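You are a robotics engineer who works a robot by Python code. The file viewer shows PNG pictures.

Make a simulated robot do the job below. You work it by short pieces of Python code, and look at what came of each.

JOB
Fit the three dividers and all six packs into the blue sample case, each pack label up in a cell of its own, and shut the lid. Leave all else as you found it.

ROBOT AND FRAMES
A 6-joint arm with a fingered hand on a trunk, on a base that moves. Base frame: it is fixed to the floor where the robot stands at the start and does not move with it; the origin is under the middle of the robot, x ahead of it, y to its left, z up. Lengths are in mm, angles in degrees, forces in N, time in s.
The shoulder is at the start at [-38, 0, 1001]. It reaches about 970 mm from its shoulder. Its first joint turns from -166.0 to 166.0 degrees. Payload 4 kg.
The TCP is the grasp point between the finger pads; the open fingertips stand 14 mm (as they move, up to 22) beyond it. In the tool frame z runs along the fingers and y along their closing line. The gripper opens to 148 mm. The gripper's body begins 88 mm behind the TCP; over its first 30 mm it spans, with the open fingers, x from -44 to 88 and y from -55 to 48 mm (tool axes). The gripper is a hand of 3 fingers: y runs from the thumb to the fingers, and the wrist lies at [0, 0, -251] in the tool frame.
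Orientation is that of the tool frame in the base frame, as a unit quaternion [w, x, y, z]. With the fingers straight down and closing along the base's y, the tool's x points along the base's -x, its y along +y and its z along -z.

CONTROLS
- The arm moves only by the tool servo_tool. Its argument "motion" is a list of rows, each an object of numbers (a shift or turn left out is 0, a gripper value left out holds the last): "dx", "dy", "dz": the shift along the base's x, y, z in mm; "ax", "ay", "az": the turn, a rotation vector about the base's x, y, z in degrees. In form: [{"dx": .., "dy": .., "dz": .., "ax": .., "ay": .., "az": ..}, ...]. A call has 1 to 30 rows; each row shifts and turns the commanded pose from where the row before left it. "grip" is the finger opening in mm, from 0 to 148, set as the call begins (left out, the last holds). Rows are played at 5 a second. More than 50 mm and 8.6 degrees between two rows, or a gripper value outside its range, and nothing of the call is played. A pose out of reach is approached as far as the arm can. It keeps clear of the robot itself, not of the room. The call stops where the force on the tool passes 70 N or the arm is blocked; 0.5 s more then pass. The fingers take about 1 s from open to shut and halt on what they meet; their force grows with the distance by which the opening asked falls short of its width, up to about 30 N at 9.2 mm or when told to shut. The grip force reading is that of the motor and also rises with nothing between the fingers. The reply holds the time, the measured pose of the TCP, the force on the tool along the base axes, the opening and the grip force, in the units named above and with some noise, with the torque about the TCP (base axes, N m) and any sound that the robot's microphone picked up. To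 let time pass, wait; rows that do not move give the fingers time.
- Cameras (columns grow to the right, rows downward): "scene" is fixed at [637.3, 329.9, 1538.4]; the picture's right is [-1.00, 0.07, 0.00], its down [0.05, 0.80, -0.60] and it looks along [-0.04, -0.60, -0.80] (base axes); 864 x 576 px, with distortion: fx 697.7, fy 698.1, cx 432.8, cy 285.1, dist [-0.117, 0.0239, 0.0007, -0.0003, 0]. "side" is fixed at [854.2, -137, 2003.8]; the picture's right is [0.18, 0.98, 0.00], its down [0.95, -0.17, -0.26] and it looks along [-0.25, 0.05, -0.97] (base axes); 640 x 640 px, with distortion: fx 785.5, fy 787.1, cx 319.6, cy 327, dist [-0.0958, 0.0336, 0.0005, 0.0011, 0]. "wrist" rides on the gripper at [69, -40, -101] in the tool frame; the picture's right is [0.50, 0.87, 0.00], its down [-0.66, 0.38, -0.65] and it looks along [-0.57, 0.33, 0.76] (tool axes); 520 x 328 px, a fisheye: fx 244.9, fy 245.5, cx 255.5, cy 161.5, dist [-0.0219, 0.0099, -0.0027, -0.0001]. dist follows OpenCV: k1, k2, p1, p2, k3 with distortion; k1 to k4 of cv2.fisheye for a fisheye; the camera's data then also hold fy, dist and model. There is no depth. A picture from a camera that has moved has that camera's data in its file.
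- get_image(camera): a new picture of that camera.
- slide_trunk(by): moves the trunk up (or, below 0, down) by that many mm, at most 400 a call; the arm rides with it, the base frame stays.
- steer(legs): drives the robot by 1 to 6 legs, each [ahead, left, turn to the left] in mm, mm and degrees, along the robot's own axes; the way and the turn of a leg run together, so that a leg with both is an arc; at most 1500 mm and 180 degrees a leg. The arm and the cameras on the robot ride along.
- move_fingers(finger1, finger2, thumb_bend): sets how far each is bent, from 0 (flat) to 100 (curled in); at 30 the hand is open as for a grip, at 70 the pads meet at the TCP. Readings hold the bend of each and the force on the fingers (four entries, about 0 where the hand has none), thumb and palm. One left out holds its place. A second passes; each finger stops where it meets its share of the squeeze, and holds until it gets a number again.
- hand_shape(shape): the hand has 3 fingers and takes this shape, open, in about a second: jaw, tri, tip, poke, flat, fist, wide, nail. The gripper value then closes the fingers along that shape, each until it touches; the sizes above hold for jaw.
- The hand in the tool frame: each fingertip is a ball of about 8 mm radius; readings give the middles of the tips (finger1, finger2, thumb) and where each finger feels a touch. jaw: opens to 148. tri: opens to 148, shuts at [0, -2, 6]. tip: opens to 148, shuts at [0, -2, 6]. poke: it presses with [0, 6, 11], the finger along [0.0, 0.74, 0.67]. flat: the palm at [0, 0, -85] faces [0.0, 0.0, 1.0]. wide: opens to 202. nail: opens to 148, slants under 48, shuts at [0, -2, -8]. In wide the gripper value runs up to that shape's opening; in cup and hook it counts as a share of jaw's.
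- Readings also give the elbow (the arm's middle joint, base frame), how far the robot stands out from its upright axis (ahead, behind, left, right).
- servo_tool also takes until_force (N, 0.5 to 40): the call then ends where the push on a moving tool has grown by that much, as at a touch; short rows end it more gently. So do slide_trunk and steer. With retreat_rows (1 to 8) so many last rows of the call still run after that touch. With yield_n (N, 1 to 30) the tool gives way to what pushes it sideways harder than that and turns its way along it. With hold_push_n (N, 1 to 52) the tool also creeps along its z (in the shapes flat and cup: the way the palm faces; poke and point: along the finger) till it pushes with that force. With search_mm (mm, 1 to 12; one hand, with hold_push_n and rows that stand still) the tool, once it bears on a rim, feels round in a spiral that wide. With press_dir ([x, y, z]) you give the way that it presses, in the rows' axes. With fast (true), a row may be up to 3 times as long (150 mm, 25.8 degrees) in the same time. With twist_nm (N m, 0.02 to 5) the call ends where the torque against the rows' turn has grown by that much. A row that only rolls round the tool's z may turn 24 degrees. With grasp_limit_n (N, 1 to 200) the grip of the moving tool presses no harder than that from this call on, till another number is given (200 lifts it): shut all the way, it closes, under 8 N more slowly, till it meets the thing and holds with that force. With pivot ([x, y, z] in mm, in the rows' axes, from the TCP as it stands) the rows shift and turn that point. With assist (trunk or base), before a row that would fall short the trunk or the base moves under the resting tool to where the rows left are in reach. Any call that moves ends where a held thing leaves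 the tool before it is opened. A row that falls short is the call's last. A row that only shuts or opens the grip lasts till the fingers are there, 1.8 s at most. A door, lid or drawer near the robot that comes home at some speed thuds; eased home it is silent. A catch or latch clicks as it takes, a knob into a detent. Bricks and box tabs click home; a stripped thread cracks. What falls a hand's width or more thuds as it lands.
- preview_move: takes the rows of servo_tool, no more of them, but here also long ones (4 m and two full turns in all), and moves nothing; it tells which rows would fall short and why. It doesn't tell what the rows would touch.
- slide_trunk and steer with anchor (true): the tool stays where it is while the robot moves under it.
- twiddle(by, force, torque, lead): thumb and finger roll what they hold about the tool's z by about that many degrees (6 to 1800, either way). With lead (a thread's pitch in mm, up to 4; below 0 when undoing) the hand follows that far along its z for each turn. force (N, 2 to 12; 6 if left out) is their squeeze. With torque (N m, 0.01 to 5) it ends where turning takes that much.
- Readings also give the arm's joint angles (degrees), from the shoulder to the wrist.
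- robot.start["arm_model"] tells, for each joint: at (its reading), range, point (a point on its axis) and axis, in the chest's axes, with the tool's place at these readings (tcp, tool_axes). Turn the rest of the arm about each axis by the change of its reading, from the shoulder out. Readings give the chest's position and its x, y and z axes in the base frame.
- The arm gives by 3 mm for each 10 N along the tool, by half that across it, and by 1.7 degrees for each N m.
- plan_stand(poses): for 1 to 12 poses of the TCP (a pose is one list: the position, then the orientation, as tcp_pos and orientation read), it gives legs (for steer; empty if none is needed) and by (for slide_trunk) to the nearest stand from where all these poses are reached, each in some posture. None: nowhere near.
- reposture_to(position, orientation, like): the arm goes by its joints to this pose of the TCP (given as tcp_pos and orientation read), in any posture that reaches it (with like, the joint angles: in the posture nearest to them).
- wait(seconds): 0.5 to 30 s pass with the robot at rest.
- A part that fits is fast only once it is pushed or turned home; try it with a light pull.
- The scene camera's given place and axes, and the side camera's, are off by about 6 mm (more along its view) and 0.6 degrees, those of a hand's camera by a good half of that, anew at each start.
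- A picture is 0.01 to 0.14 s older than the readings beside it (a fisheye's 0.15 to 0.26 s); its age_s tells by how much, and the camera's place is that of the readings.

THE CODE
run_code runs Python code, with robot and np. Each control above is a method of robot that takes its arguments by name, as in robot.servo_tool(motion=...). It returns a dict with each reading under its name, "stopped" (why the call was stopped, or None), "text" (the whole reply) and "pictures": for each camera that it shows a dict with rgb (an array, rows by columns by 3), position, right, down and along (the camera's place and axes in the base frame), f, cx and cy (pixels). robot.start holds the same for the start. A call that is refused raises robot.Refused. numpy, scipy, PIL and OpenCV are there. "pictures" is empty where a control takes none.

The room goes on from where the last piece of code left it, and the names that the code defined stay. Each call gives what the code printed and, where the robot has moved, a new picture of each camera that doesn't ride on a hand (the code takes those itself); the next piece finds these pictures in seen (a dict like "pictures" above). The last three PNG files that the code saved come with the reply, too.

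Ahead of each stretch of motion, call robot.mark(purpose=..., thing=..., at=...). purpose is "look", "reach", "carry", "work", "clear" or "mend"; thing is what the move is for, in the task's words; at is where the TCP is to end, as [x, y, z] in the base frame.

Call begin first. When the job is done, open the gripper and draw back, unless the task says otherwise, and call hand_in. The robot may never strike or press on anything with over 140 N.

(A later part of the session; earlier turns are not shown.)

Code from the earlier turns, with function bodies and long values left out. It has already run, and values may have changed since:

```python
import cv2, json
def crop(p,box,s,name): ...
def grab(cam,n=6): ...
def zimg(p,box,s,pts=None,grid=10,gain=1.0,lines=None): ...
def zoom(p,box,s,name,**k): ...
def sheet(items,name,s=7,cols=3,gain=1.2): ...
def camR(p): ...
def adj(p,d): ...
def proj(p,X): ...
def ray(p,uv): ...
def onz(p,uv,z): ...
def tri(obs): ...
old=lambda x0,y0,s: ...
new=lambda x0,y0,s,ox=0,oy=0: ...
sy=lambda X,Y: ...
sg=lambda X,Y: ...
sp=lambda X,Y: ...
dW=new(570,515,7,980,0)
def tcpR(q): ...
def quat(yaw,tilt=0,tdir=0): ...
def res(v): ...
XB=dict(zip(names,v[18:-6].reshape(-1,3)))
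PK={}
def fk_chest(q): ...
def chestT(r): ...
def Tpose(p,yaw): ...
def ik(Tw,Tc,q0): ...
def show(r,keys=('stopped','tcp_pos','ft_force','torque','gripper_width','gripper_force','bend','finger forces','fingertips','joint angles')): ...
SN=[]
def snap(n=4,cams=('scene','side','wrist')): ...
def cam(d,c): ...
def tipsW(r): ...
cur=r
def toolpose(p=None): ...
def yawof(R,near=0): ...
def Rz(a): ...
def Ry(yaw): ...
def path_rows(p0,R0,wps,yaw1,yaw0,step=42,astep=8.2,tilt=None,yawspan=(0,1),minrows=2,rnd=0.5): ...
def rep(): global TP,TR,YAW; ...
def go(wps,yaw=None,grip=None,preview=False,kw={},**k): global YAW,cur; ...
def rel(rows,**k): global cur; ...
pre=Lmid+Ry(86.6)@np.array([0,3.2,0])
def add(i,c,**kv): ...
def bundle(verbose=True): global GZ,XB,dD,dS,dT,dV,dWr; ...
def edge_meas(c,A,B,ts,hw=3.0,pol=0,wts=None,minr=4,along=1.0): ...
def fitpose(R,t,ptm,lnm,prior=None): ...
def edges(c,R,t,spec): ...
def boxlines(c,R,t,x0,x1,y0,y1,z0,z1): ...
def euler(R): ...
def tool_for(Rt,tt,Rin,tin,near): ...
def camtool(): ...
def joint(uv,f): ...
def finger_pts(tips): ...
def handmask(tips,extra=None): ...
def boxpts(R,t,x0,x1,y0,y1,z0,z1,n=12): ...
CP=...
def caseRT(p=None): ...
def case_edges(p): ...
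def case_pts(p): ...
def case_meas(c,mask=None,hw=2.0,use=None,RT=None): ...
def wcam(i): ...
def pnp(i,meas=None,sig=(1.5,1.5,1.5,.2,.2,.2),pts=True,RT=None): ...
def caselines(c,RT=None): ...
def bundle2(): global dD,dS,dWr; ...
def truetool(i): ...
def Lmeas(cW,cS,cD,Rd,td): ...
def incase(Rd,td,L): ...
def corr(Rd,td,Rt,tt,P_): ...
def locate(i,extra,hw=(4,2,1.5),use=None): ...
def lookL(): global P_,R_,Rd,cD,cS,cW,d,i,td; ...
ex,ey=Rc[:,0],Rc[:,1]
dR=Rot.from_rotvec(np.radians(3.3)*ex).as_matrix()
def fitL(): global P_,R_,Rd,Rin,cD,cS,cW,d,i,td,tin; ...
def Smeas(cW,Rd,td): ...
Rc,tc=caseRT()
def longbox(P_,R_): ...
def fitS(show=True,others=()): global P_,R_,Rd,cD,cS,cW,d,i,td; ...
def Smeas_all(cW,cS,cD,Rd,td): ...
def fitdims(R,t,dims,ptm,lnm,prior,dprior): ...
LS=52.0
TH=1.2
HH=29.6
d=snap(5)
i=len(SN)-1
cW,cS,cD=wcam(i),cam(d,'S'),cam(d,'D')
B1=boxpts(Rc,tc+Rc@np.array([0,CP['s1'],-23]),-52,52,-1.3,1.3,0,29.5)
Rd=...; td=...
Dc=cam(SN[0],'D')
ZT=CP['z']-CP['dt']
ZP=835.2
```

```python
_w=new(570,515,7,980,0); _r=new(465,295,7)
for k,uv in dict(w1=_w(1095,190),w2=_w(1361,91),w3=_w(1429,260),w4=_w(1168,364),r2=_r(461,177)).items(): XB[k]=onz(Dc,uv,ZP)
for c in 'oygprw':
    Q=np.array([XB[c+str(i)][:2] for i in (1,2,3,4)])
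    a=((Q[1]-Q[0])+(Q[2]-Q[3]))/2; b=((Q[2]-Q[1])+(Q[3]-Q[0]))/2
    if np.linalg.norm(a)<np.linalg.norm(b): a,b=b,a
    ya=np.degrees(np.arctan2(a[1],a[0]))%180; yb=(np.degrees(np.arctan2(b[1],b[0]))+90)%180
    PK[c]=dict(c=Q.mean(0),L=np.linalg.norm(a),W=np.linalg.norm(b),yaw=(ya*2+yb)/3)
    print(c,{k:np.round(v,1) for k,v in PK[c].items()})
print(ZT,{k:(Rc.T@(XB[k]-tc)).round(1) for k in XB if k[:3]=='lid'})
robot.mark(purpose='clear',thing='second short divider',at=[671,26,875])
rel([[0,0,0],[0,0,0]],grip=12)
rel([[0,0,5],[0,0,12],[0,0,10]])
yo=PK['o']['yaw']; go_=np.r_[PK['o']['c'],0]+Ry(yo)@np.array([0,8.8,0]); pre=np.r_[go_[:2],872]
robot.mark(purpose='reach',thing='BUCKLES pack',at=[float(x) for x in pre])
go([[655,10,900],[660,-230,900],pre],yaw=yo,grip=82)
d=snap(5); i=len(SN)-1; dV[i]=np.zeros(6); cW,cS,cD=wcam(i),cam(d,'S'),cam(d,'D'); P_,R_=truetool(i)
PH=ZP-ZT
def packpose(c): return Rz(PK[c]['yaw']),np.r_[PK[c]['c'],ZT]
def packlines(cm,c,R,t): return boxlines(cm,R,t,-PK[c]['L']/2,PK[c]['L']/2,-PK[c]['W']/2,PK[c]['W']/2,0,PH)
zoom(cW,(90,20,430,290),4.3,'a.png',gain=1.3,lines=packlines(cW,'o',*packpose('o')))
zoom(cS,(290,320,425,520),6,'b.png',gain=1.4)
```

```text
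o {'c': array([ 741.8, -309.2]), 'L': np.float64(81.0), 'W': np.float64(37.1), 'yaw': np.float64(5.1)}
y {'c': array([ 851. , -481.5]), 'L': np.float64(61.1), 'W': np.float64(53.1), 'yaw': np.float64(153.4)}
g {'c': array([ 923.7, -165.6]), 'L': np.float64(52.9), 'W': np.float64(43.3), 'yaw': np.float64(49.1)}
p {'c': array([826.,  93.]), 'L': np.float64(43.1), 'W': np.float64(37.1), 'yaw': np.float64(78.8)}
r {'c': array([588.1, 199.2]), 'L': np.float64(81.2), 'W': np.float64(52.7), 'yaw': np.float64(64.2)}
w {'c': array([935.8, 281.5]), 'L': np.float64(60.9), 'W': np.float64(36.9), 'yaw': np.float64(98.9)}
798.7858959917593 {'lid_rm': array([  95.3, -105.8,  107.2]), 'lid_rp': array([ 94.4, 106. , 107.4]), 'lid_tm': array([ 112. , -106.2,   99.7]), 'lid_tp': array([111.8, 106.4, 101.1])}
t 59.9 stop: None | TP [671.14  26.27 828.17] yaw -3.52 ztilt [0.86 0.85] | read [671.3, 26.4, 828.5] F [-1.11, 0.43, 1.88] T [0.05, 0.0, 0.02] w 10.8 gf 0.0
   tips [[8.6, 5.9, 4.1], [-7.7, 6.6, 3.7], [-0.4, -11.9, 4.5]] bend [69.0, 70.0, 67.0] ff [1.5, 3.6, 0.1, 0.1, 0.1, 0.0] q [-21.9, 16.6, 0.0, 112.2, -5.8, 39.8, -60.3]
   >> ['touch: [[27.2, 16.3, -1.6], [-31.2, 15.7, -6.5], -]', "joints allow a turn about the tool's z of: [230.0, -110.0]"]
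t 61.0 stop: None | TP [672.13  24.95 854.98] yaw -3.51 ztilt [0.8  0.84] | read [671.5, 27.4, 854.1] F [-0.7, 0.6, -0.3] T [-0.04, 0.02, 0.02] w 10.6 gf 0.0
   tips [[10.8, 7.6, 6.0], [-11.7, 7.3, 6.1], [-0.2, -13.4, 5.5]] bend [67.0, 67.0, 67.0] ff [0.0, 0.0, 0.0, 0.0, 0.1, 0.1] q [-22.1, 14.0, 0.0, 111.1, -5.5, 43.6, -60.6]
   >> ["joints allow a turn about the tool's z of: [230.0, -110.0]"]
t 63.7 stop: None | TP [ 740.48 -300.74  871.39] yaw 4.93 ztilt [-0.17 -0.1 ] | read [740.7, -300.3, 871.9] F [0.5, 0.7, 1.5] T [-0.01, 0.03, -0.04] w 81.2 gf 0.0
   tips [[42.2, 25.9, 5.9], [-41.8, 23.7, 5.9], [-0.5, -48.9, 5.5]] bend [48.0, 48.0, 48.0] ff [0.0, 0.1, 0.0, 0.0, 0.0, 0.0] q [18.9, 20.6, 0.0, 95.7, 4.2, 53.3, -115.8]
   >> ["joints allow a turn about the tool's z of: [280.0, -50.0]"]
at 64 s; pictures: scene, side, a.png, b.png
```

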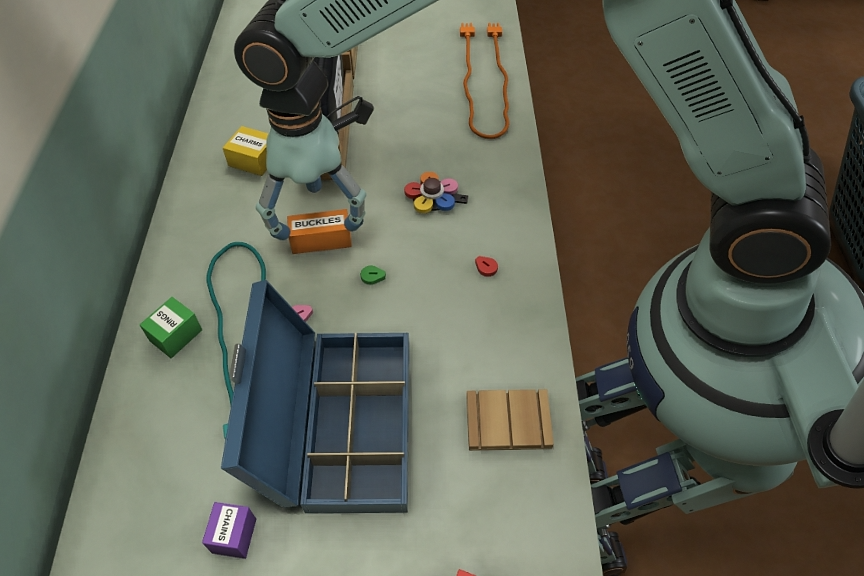

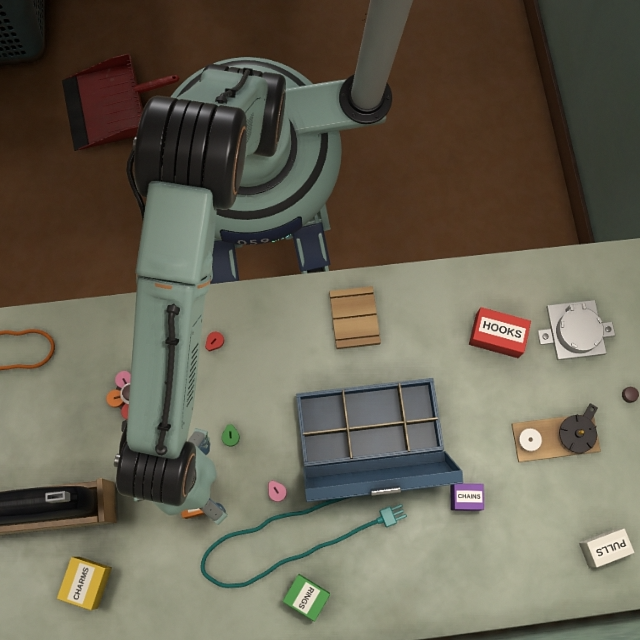

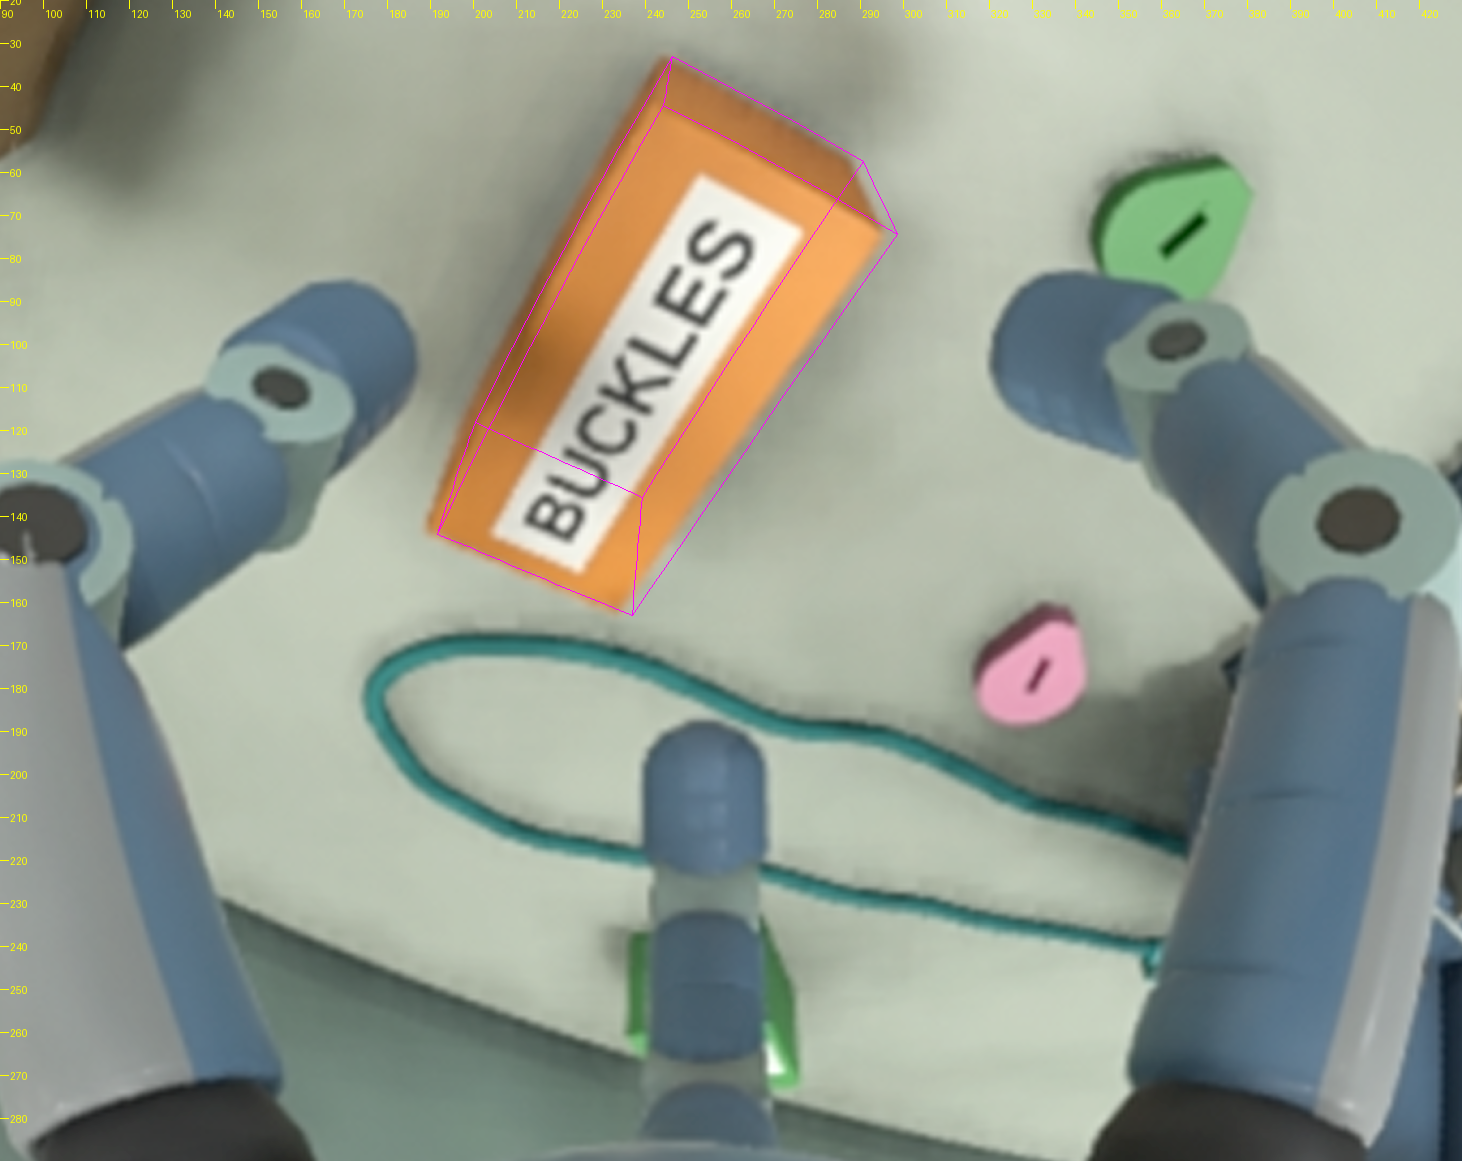

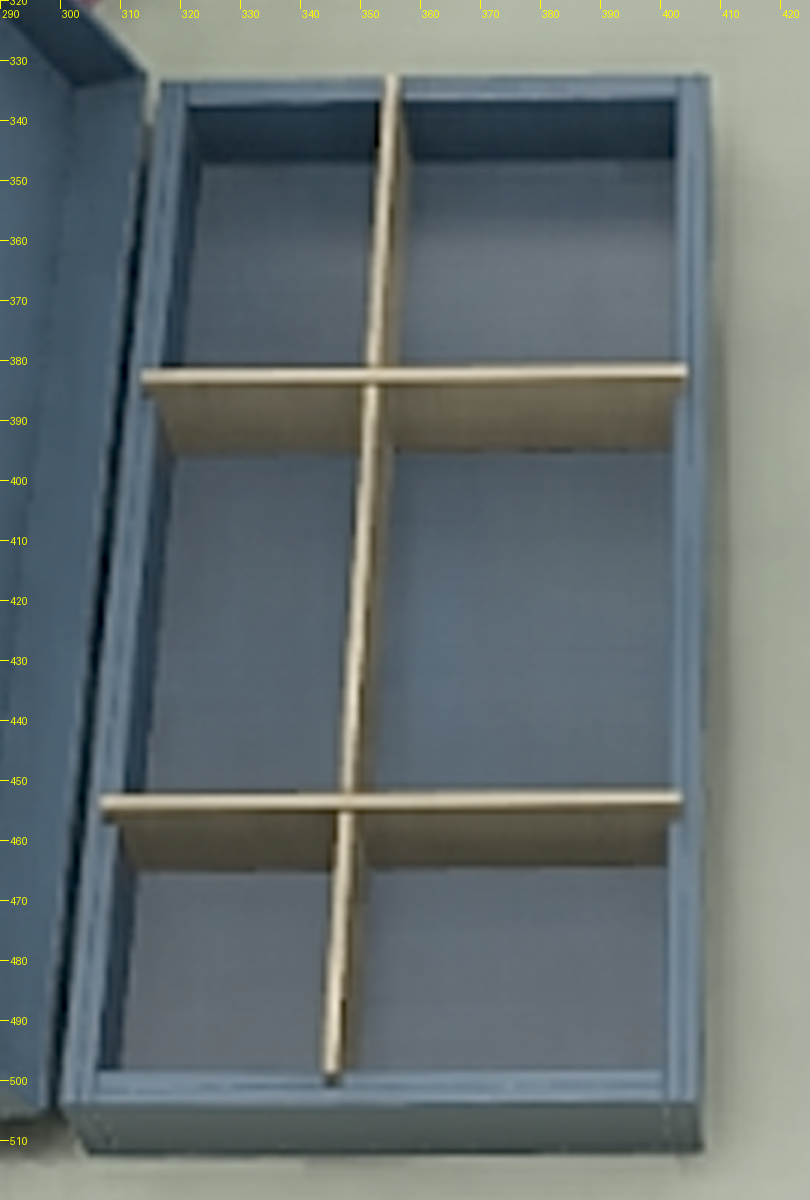

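```python
def box_edges(c,R,t,hx,hy,h,mask=None,hw=2.5,n=9,zmin=None,minr=5,sig=.5,inner=True):
    cc=R.T@(c['position']-t); out=[]
    vis={('x',1):cc[0]-hx,('x',-1):-cc[0]-hx,('y',1):cc[1]-hy,('y',-1):-cc[1]-hy,('z',1):cc[2]-h,('z',-1):-cc[2]}
    E=[]
    for s in(-1,1):
        for zz,z in((1,h),(-1,0)):
            E.append(((-hx,s*hy,z),(hx,s*hy,z),('y',s),('z',zz))); E.append(((s*hx,-hy,z),(s*hx,hy,z),('x',s),('z',zz)))
        for s2 in(-1,1): E.append(((s*hx,s2*hy,0),(s*hx,s2*hy,h),('x',s),('y',s2)))
    for A,B,f1,f2 in E:
        v1,v2=vis[f1]>0,vis[f2]>0
        if not(v1 or v2): continue
        if v1 and v2 and (not inner or min(vis[f1],vis[f2])<0.12*np.linalg.norm(cc)): continue
        A=np.array(A,float);B=np.array(B,float)
        for tt in np.linspace(.1,.9,n):
            X=t+R@(A+(B-A)*tt)
            if zmin is not None and X[2]<zmin: continue
            uv=proj(c,X)[0]
            if not(4<uv[0]<c['rgb'].shape[1]-5 and 4<uv[1]<c['rgb'].shape[0]-5): continue
            if mask is not None and mask[int(uv[1]),int(uv[0])]: continue
            out+=[(c,q,A,B,sig*(1.5 if v1 and v2 else 1)) for q in edge_meas(c,t+R@A,t+R@B,[tt],hw=hw,minr=minr)]
    return out
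def fitpack(c,cW,R,t,mask,prior,hws=(6,3,2),zmin=None,extra=None):
    for h in hws:
        ln=box_edges(cW,R,t,PK[c]['L']/2,PK[c]['W']/2,PH,mask,hw=h,zmin=zmin)
        if extra: ln+=extra(R,t)
        R,t,e,sd=fitpose(R,t,[],ln,prior=prior)
    print('pack n',len(ln),'rms',np.sqrt((e[:len(ln)]**2).mean()).round(2),'sd',sd.round(2)); return R,t,ln
def ontable(c):
    global cW,cS,cD,P_,R_,d,i
    Rp,tp,ln=fitpack(c,cW,*packpose(c),handmask(cur['fingertips']),[5,5,.3,.05,.05,2])
    print('pack at',tp.round(2),euler(Rp),'was',PK[c]['c'].round(1),round(PK[c]['yaw'],1))
    zoom(cW,(90,0,430,270),4.3,'a.png',gain=1.3,lines=packlines(cW,c,Rp,tp),pts=[m[1] for m in ln]); return Rp,tp
Rp,tp=ontable('o'); yo=euler(Rp)[0]
g=tp+Ry(yo)@np.array([0,8.8,0]); g[2]=tp[2]+PH-7.5+5.8; print(g,P_,TP)
robot.mark(purpose='reach',thing='BUCKLES pack',at=[float(x) for x in g])
go([g],yaw=yo,step=14)
rel([[0,0,0]]*4,grip=0,grasp_limit_n=14)
d=snap(4); i=len(SN)-1; dV[i]=np.zeros(6); cW,cS,cD=wcam(i),cam(d,'S'),cam(d,'D'); P_,R_=truetool(i)
zoom(cW,(90,0,430,270),4.3,'b.png',gain=1.3,lines=packlines(cW,'o',Rp,tp))
zoom(cS,(250,160,390,270),8,'c.png',gain=1.3)
```

```text
pack n 63 rms 0.58 sd [0.11 0.1  0.22 0.05 0.05 0.17]
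pack at [ 742.72 -311.29  798.75] [ 4.54  0.01 -0.02] was [ 741.8 -309.2] 5.1
[ 742.02717856 -302.52201176  833.46200751] [ 740.4801004  -300.73623724  871.39291189] [ 740.4801004  -300.73623724  871.39291189]
t 64.8 stop: None | TP [ 742.15 -301.82  834.02] yaw 4.83 ztilt [-0.12 -0.14] | read [742.2, -301.1, 833.4] F [0.9, -0.9, 0.1] T [0.0, -0.01, 0.01] w 81.2 gf 0.0
   tips [[42.2, 25.9, 5.9], [-41.8, 23.7, 5.9], [-0.5, -48.9, 5.5]] bend [48.0, 48.0, 48.0] ff [0.0, 0.0, 0.1, 0.0, 0.0, 0.0] q [18.6, 24.0, 0.0, 97.1, 4.4, 48.4, -115.9]
   >> ["joints allow a turn about the tool's z of: [290.0, -50.0]"]
t 67.1 stop: None | TP [ 742.03 -301.81  833.91] yaw 4.83 ztilt [-0.13 -0.13] | read [742.1, -301.1, 833.3] F [-0.08, -0.14, -0.06] T [-0.01, -0.01, 0.06] w 45.3 gf 14.1
   tips [[18.2, 16.7, 2.9], [-19.5, 15.8, 2.5], [0.4, -31.6, 6.2]] bend [63.0, 62.0, 57.0] ff [8.2, 7.4, 0.0, 0.0, 15.7, 0.0] q [18.7, 24.0, 0.0, 97.2, 4.4, 48.4, -115.9]
   >> ['touch: [[17.5, 10.7, 3.8], [-19.5, 11.4, 2.4], [0.7, -26.9, 5.6]]', "joints allow a turn about the tool's z of: [290.0, -50.0]"]
at 67 s; pictures: scene, side, a.png, b.png, c.png
```

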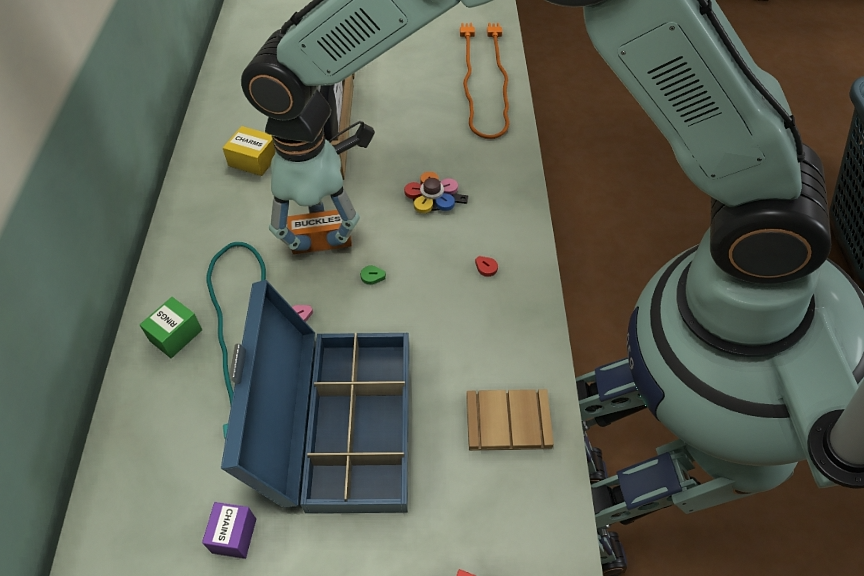

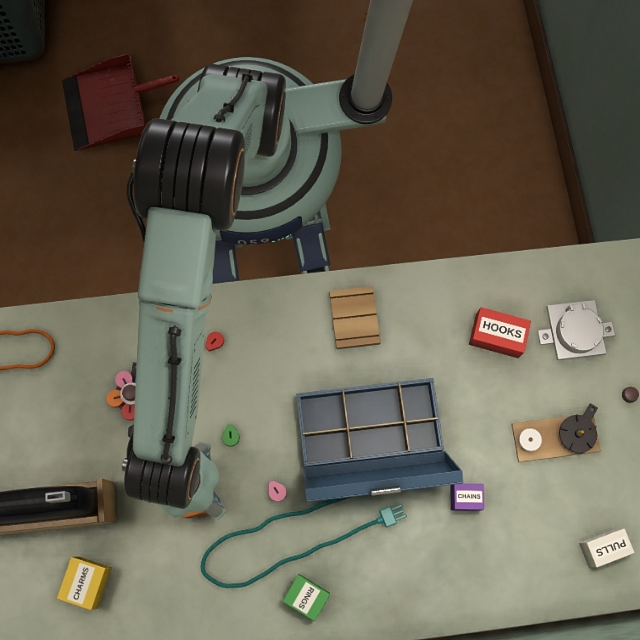

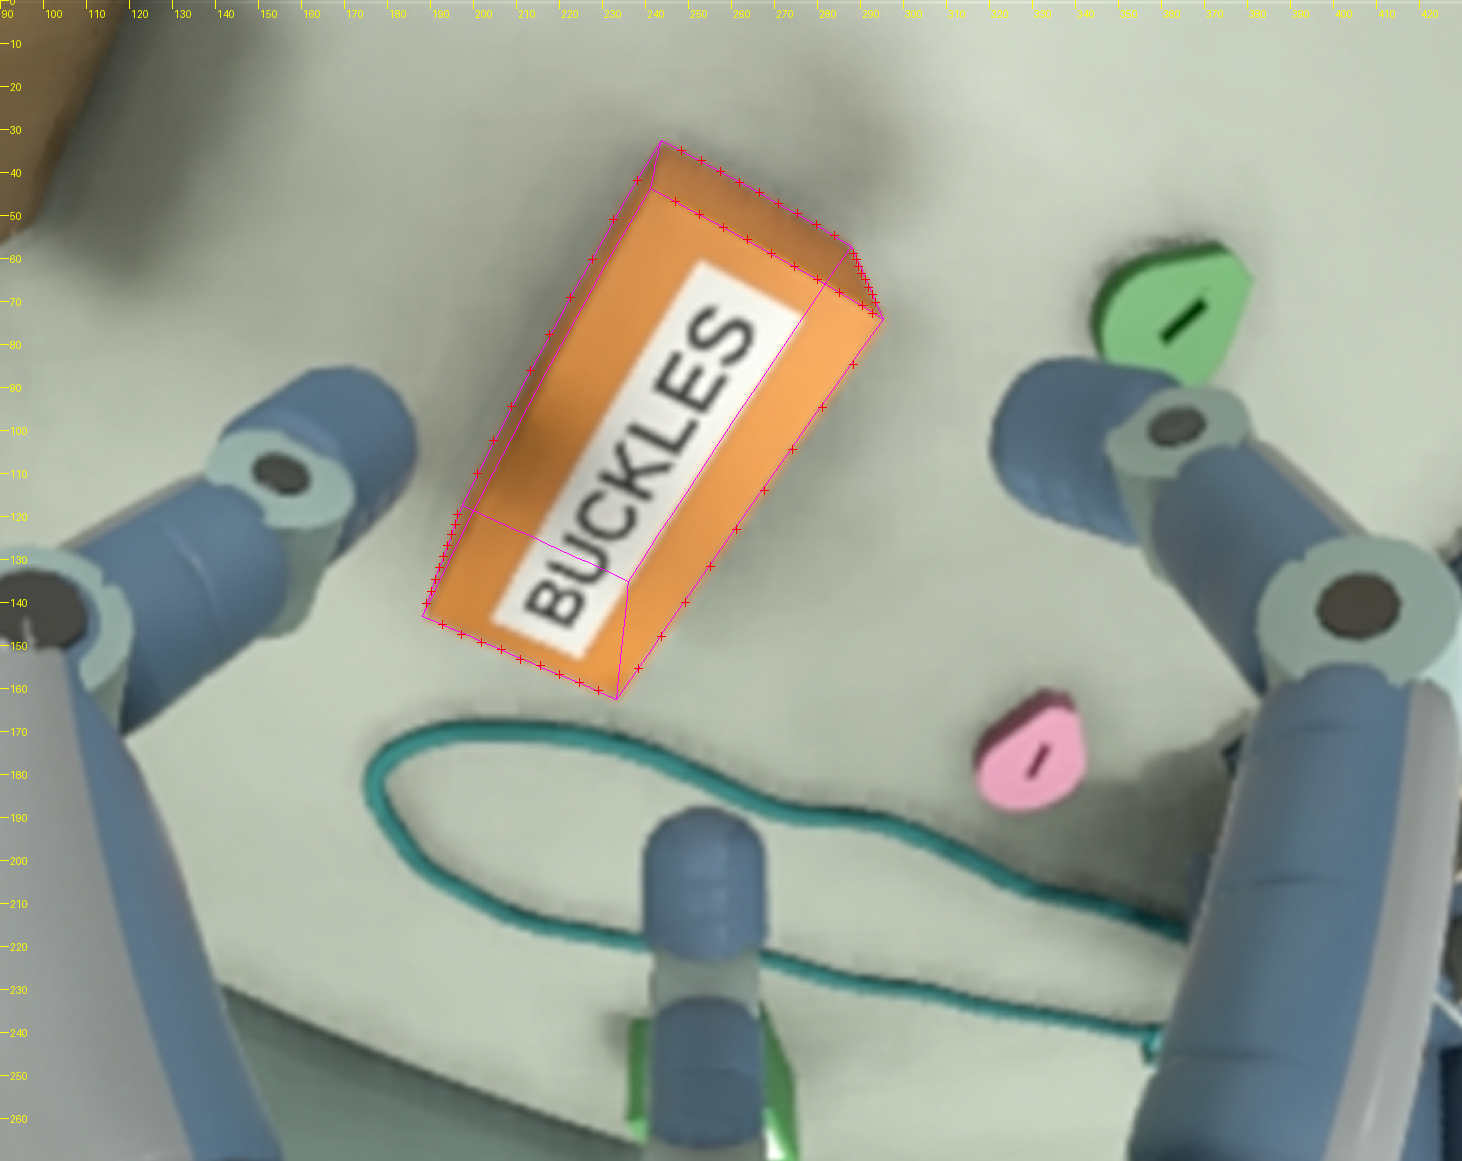

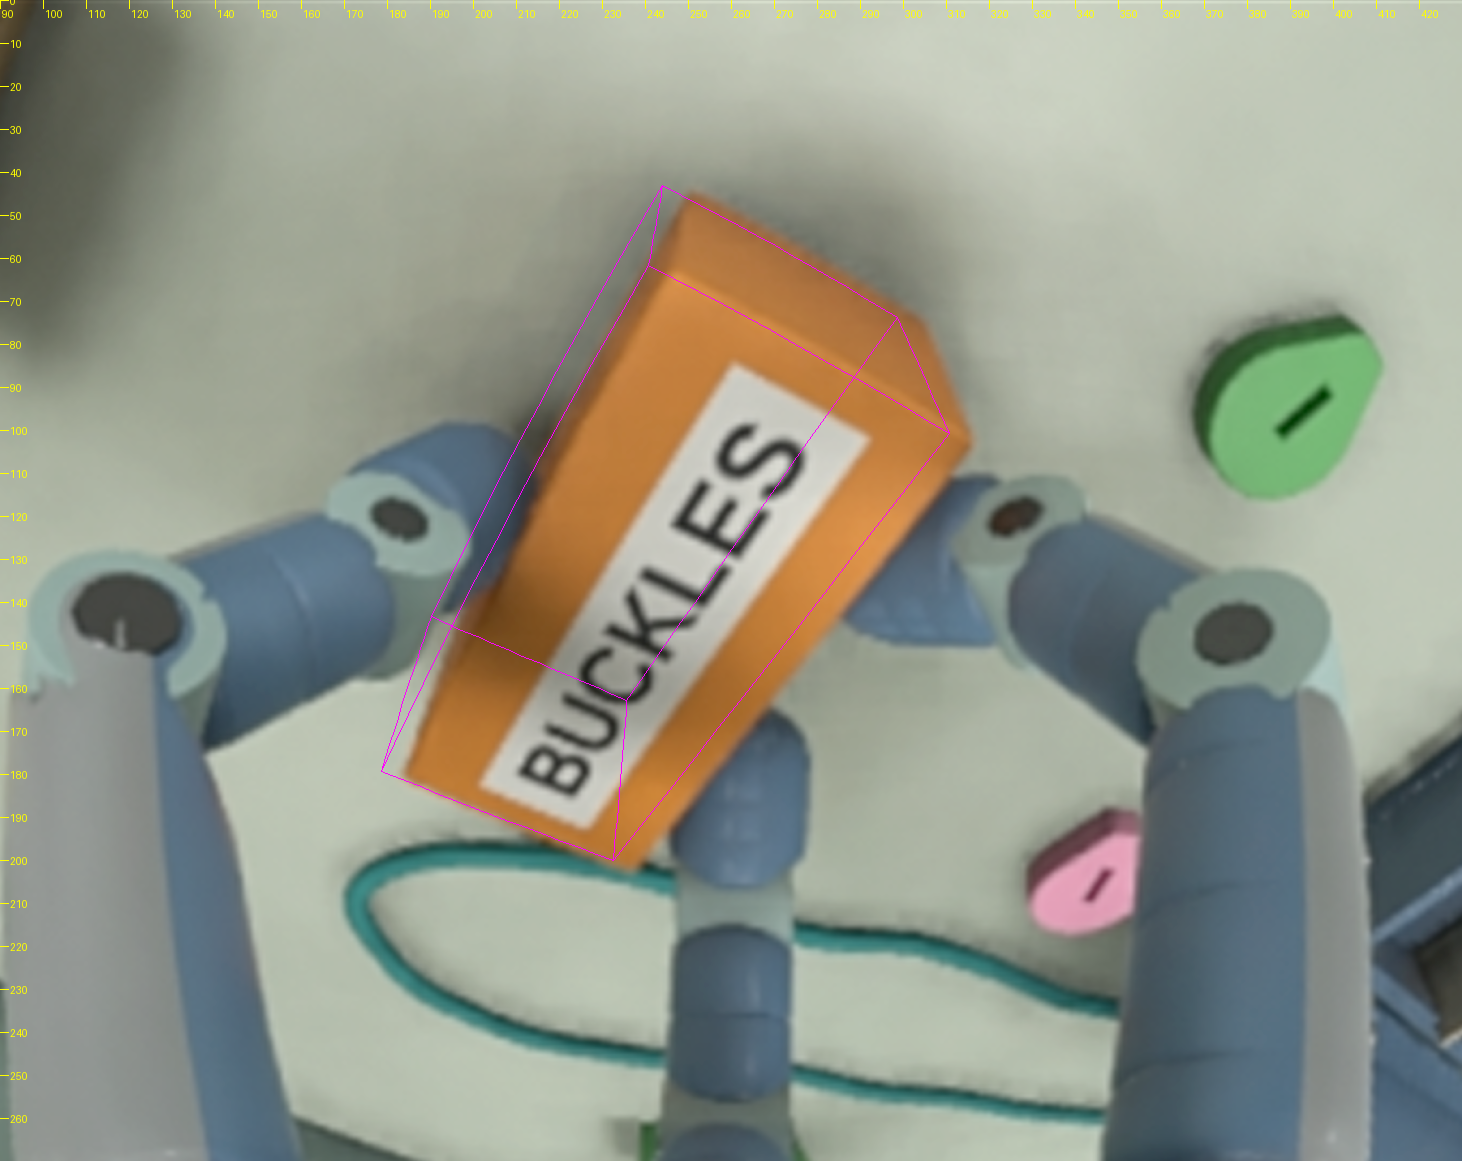

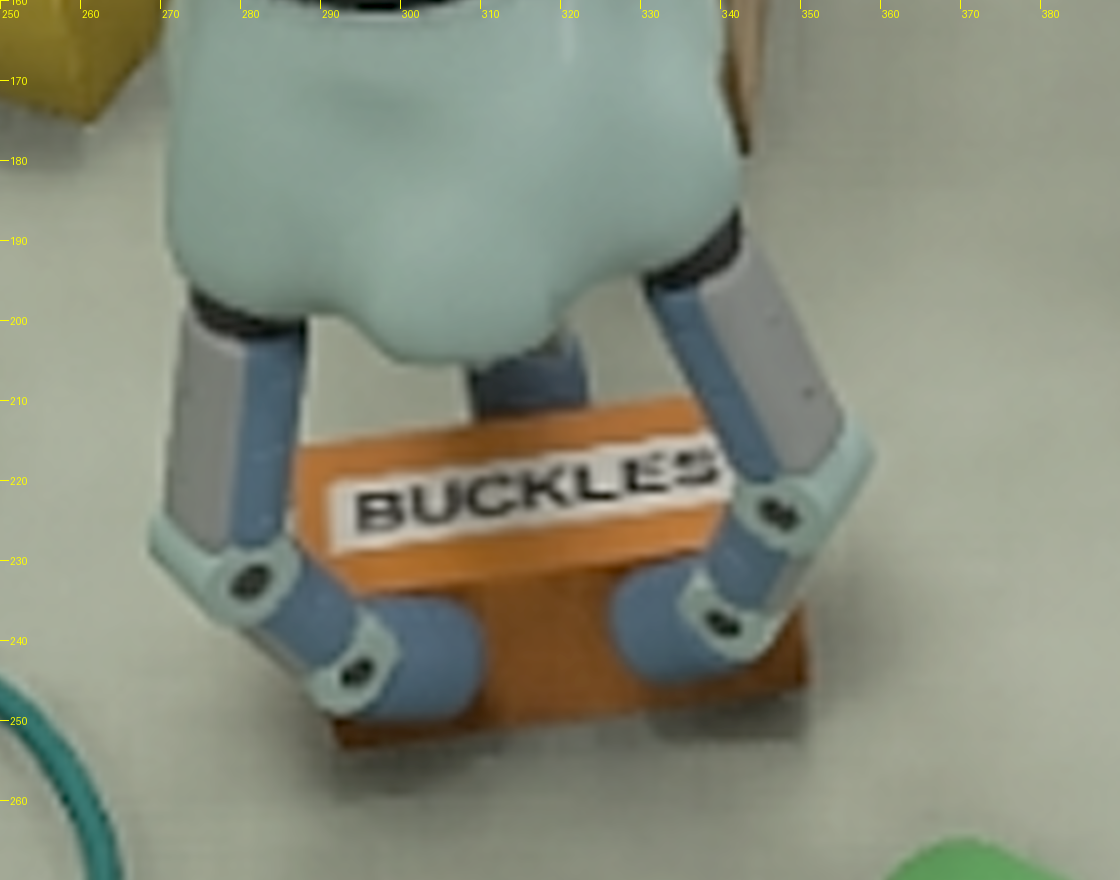

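```python
Rin=R_.T@Rp; tin=R_.T@(tp-P_)
robot.mark(purpose='carry',thing='BUCKLES pack',at=[742,-302,890])
rel([[0,0,5],[0,0,11],[-2,2,17],[-5,5,15],[-4,4,8]])
def inhand(c,show=True,prior=(4,4,3,4,4,4),hws=(8,5,3,2),fixed=None):
    global cW,cS,cD,P_,R_,d,i,Rin,tin,Rp,tp
    Rp,tp,ln=fitpack(c,cW,R_@Rin,P_+R_@tin,handmask(cur['fingertips']),prior,hws=hws,extra=fixed)
    Rin=R_.T@Rp; tin=R_.T@(tp-P_); print('in tool',tin.round(2),'pack euler',euler(Rp),'at',tp.round(2)); return ln
def newview():
    global cW,cS,cD,P_,R_,d,i
    d=snap(5); i=len(SN)-1; dV[i]=np.zeros(6); cW,cS,cD=wcam(i),cam(d,'S'),cam(d,'D'); P_,R_=truetool(i)
def around(cm,X,r): 
    u,v=proj(cm,X)[0]; return (int(u-r),int(v-r),int(u+r),int(v+r))
newview(); ln=inhand('o')
zoom(cW,(140,20,380,240),5,'a.png',gain=1.3,lines=packlines(cW,'o',Rp,tp),pts=[m[1] for m in ln])
zoom(cS,around(cS,tp+[0,0,20],50),9,'b.png',gain=1.3,lines=packlines(cS,'o',Rp,tp))
```

```text
t 68.6 stop: None | TP [ 731.65 -290.42  891.5 ] yaw 4.86 ztilt [0.18 0.3 ] | read [730.5, -290.1, 890.8] F [-0.4, 0.1, -0.4] T [0.01, 0.01, -0.02] w 44.0 gf 14.1
   tips [[17.5, 15.3, 2.6], [-18.4, 16.2, 3.1], [0.4, -31.6, 6.2]] bend [63.0, 63.0, 58.0] ff [7.8, 7.2, 0.0, 0.0, 15.0, 0.0] q [18.4, 17.4, 0.0, 97.6, 4.6, 54.3, -115.4]
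   >> ['touch: [[17.1, 11.2, 4.1], [-17.8, 9.9, 3.3], [-0.4, -26.3, 6.2]]', "joints allow a turn about the tool's z of: [280.0, -50.0]"]
pack n 40 rms 1.37 sd [0.18 0.28 0.3  0.6  0.23 0.45]
in tool [ 2.73 -6.69 26.47] pack euler [ 5.77 -1.41  7.85] at [ 729.58 -297.17  864.98]
at 69 s; pictures: scene, side, a.png, b.png
```

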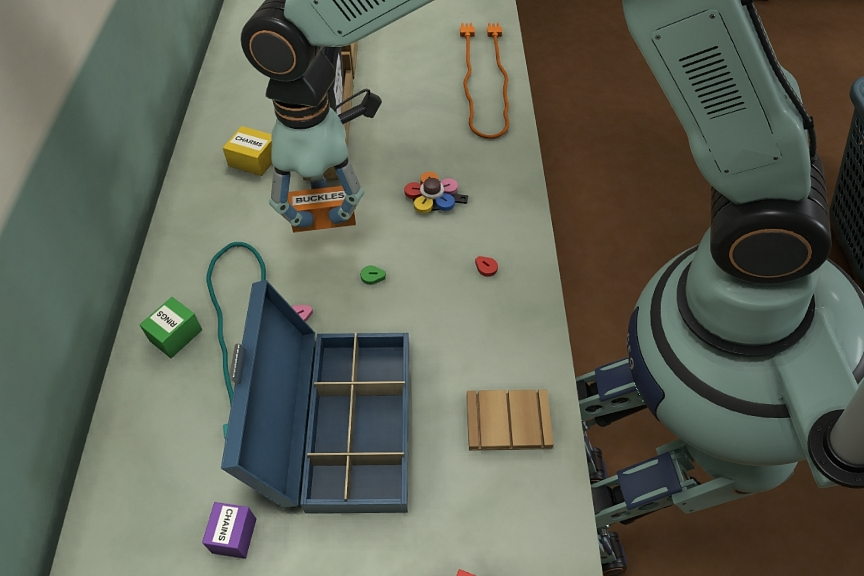

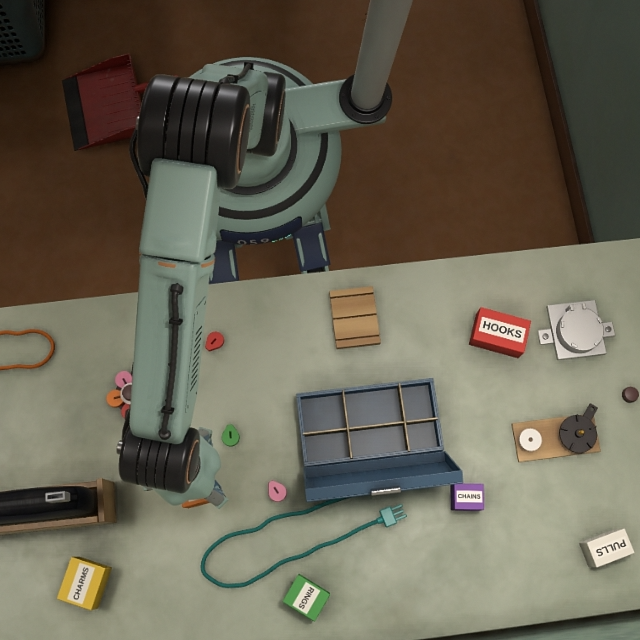

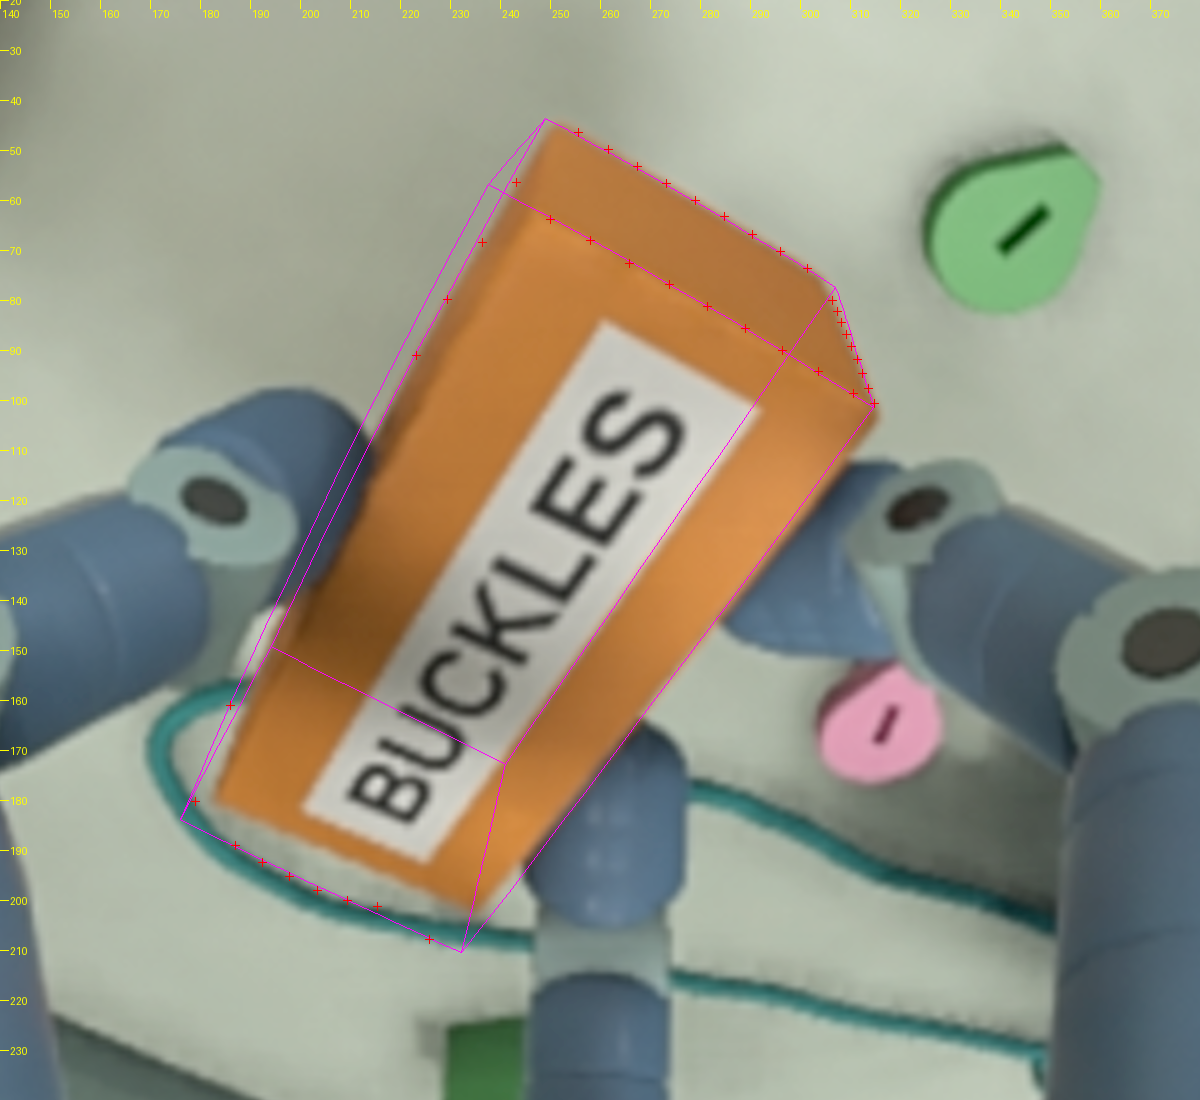

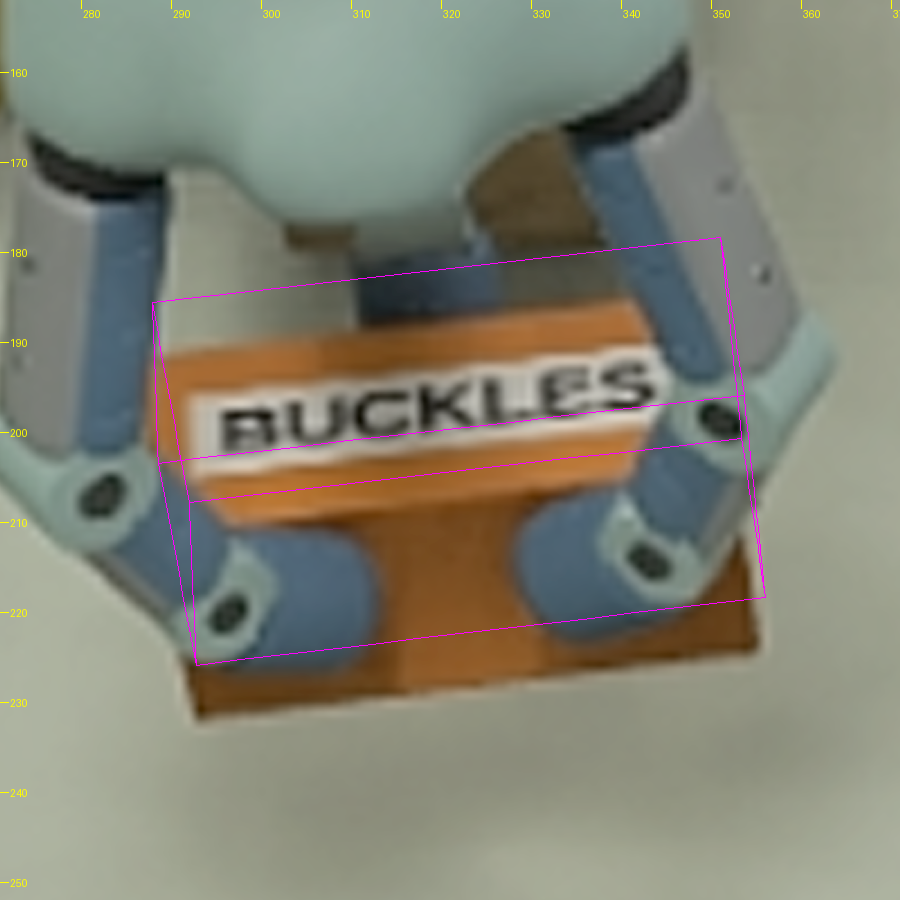

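```python
PCOL={'o':(200,125,55),'y':(200,170,45),'g':(60,145,60),'p':(130,75,165),'r':(195,50,42),'w':(230,222,205)}
def colourcam(cm,c):
    a=cm['rgb'].astype(np.float32)+4; ch=a/a.sum(2,keepdims=True); k=np.array(PCOL[c],float)+4; k/=k.sum()
    L=np.clip(1.6-np.linalg.norm(ch-k,axis=2)/(.085 if c in'pg' else .11),0,1)*200
    q=dict(cm); q['rgb']=np.repeat(L[...,None],3,2); return q
def fitpack(c,cW,R,t,mask,prior,hws=(8,5,3),zmin=None,extra=None,fine=(2,1.5)):
    hx,hy=PK[c]['L']/2,PK[c]['W']/2; cc=colourcam(cW,c) if c!='w' else cW
    for h in hws:
        ln=[(cW,)+m[1:] for m in box_edges(cc,R,t,hx,hy,PH,mask,hw=h,zmin=zmin,inner=False,minr=25 if c!='w' else 8,sig=1.)]
        R,t,e,sd=fitpose(R,t,[],ln,prior=prior)
    for h in fine:
        ln=box_edges(cW,R,t,hx,hy,PH,mask,hw=h,zmin=zmin,minr=4)
        if extra: ln+=extra(R,t)
        R,t,e,sd=fitpose(R,t,[],ln,prior=prior)
    print('pack n',len(ln),'rms',np.sqrt((e[:len(ln)]**2).mean()).round(2),'sd',sd.round(2)); return R,t,ln
def thumbmask(tips):
    # only what can stand between the camera and a held pack
    ct=camtool(); m=np.zeros((328,520),np.uint8); Q=finger_pts(tips); Q=Q[np.r_[0:20,30:50,60:90]]; uv=proj(ct,Q); dist=np.linalg.norm(Q-ct['position'],axis=1)
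    for q,s in zip(uv,dist): cv2.circle(m,(int(q[0]),int(q[1])),int(245*11/s+1),255,-1)
    m[280:]=255; return m
def inhand(c,prior=(4,4,3,4,4,4),hws=(8,5,3),fixed=None,zmin=None):
    global Rin,tin,Rp,tp
    Rp,tp,ln=fitpack(c,cW,R_@Rin,P_+R_@tin,thumbmask(cur['fingertips']),prior,hws=hws,extra=fixed,zmin=zmin)
    Rin=R_.T@Rp; tin=R_.T@(tp-P_); print('in tool',tin.round(2),'pack euler',euler(Rp),'at',tp.round(2)); return ln
Rin=np.diag([-1,1,-1.]); tin=np.array([0,-7,34.5])
ln=inhand('o')
zoom(cW,(140,20,380,240),5,'a.png',gain=1.3,lines=packlines(cW,'o',Rp,tp),pts=[m[1] for m in ln])
zoom(cS,around(cS,tp+[0,0,20],50),9,'b.png',gain=1.3,lines=packlines(cS,'o',Rp,tp))
```

```text
pack n 59 rms 0.48 sd [0.16 0.12 0.22 0.35 0.21 0.17]
in tool [ 1.35 -6.02 33.69] pack euler [ 4.64 -0.33  2.95] at [ 730.92 -296.35  857.77]
at 69 s; pictures: a.png, b.png
```

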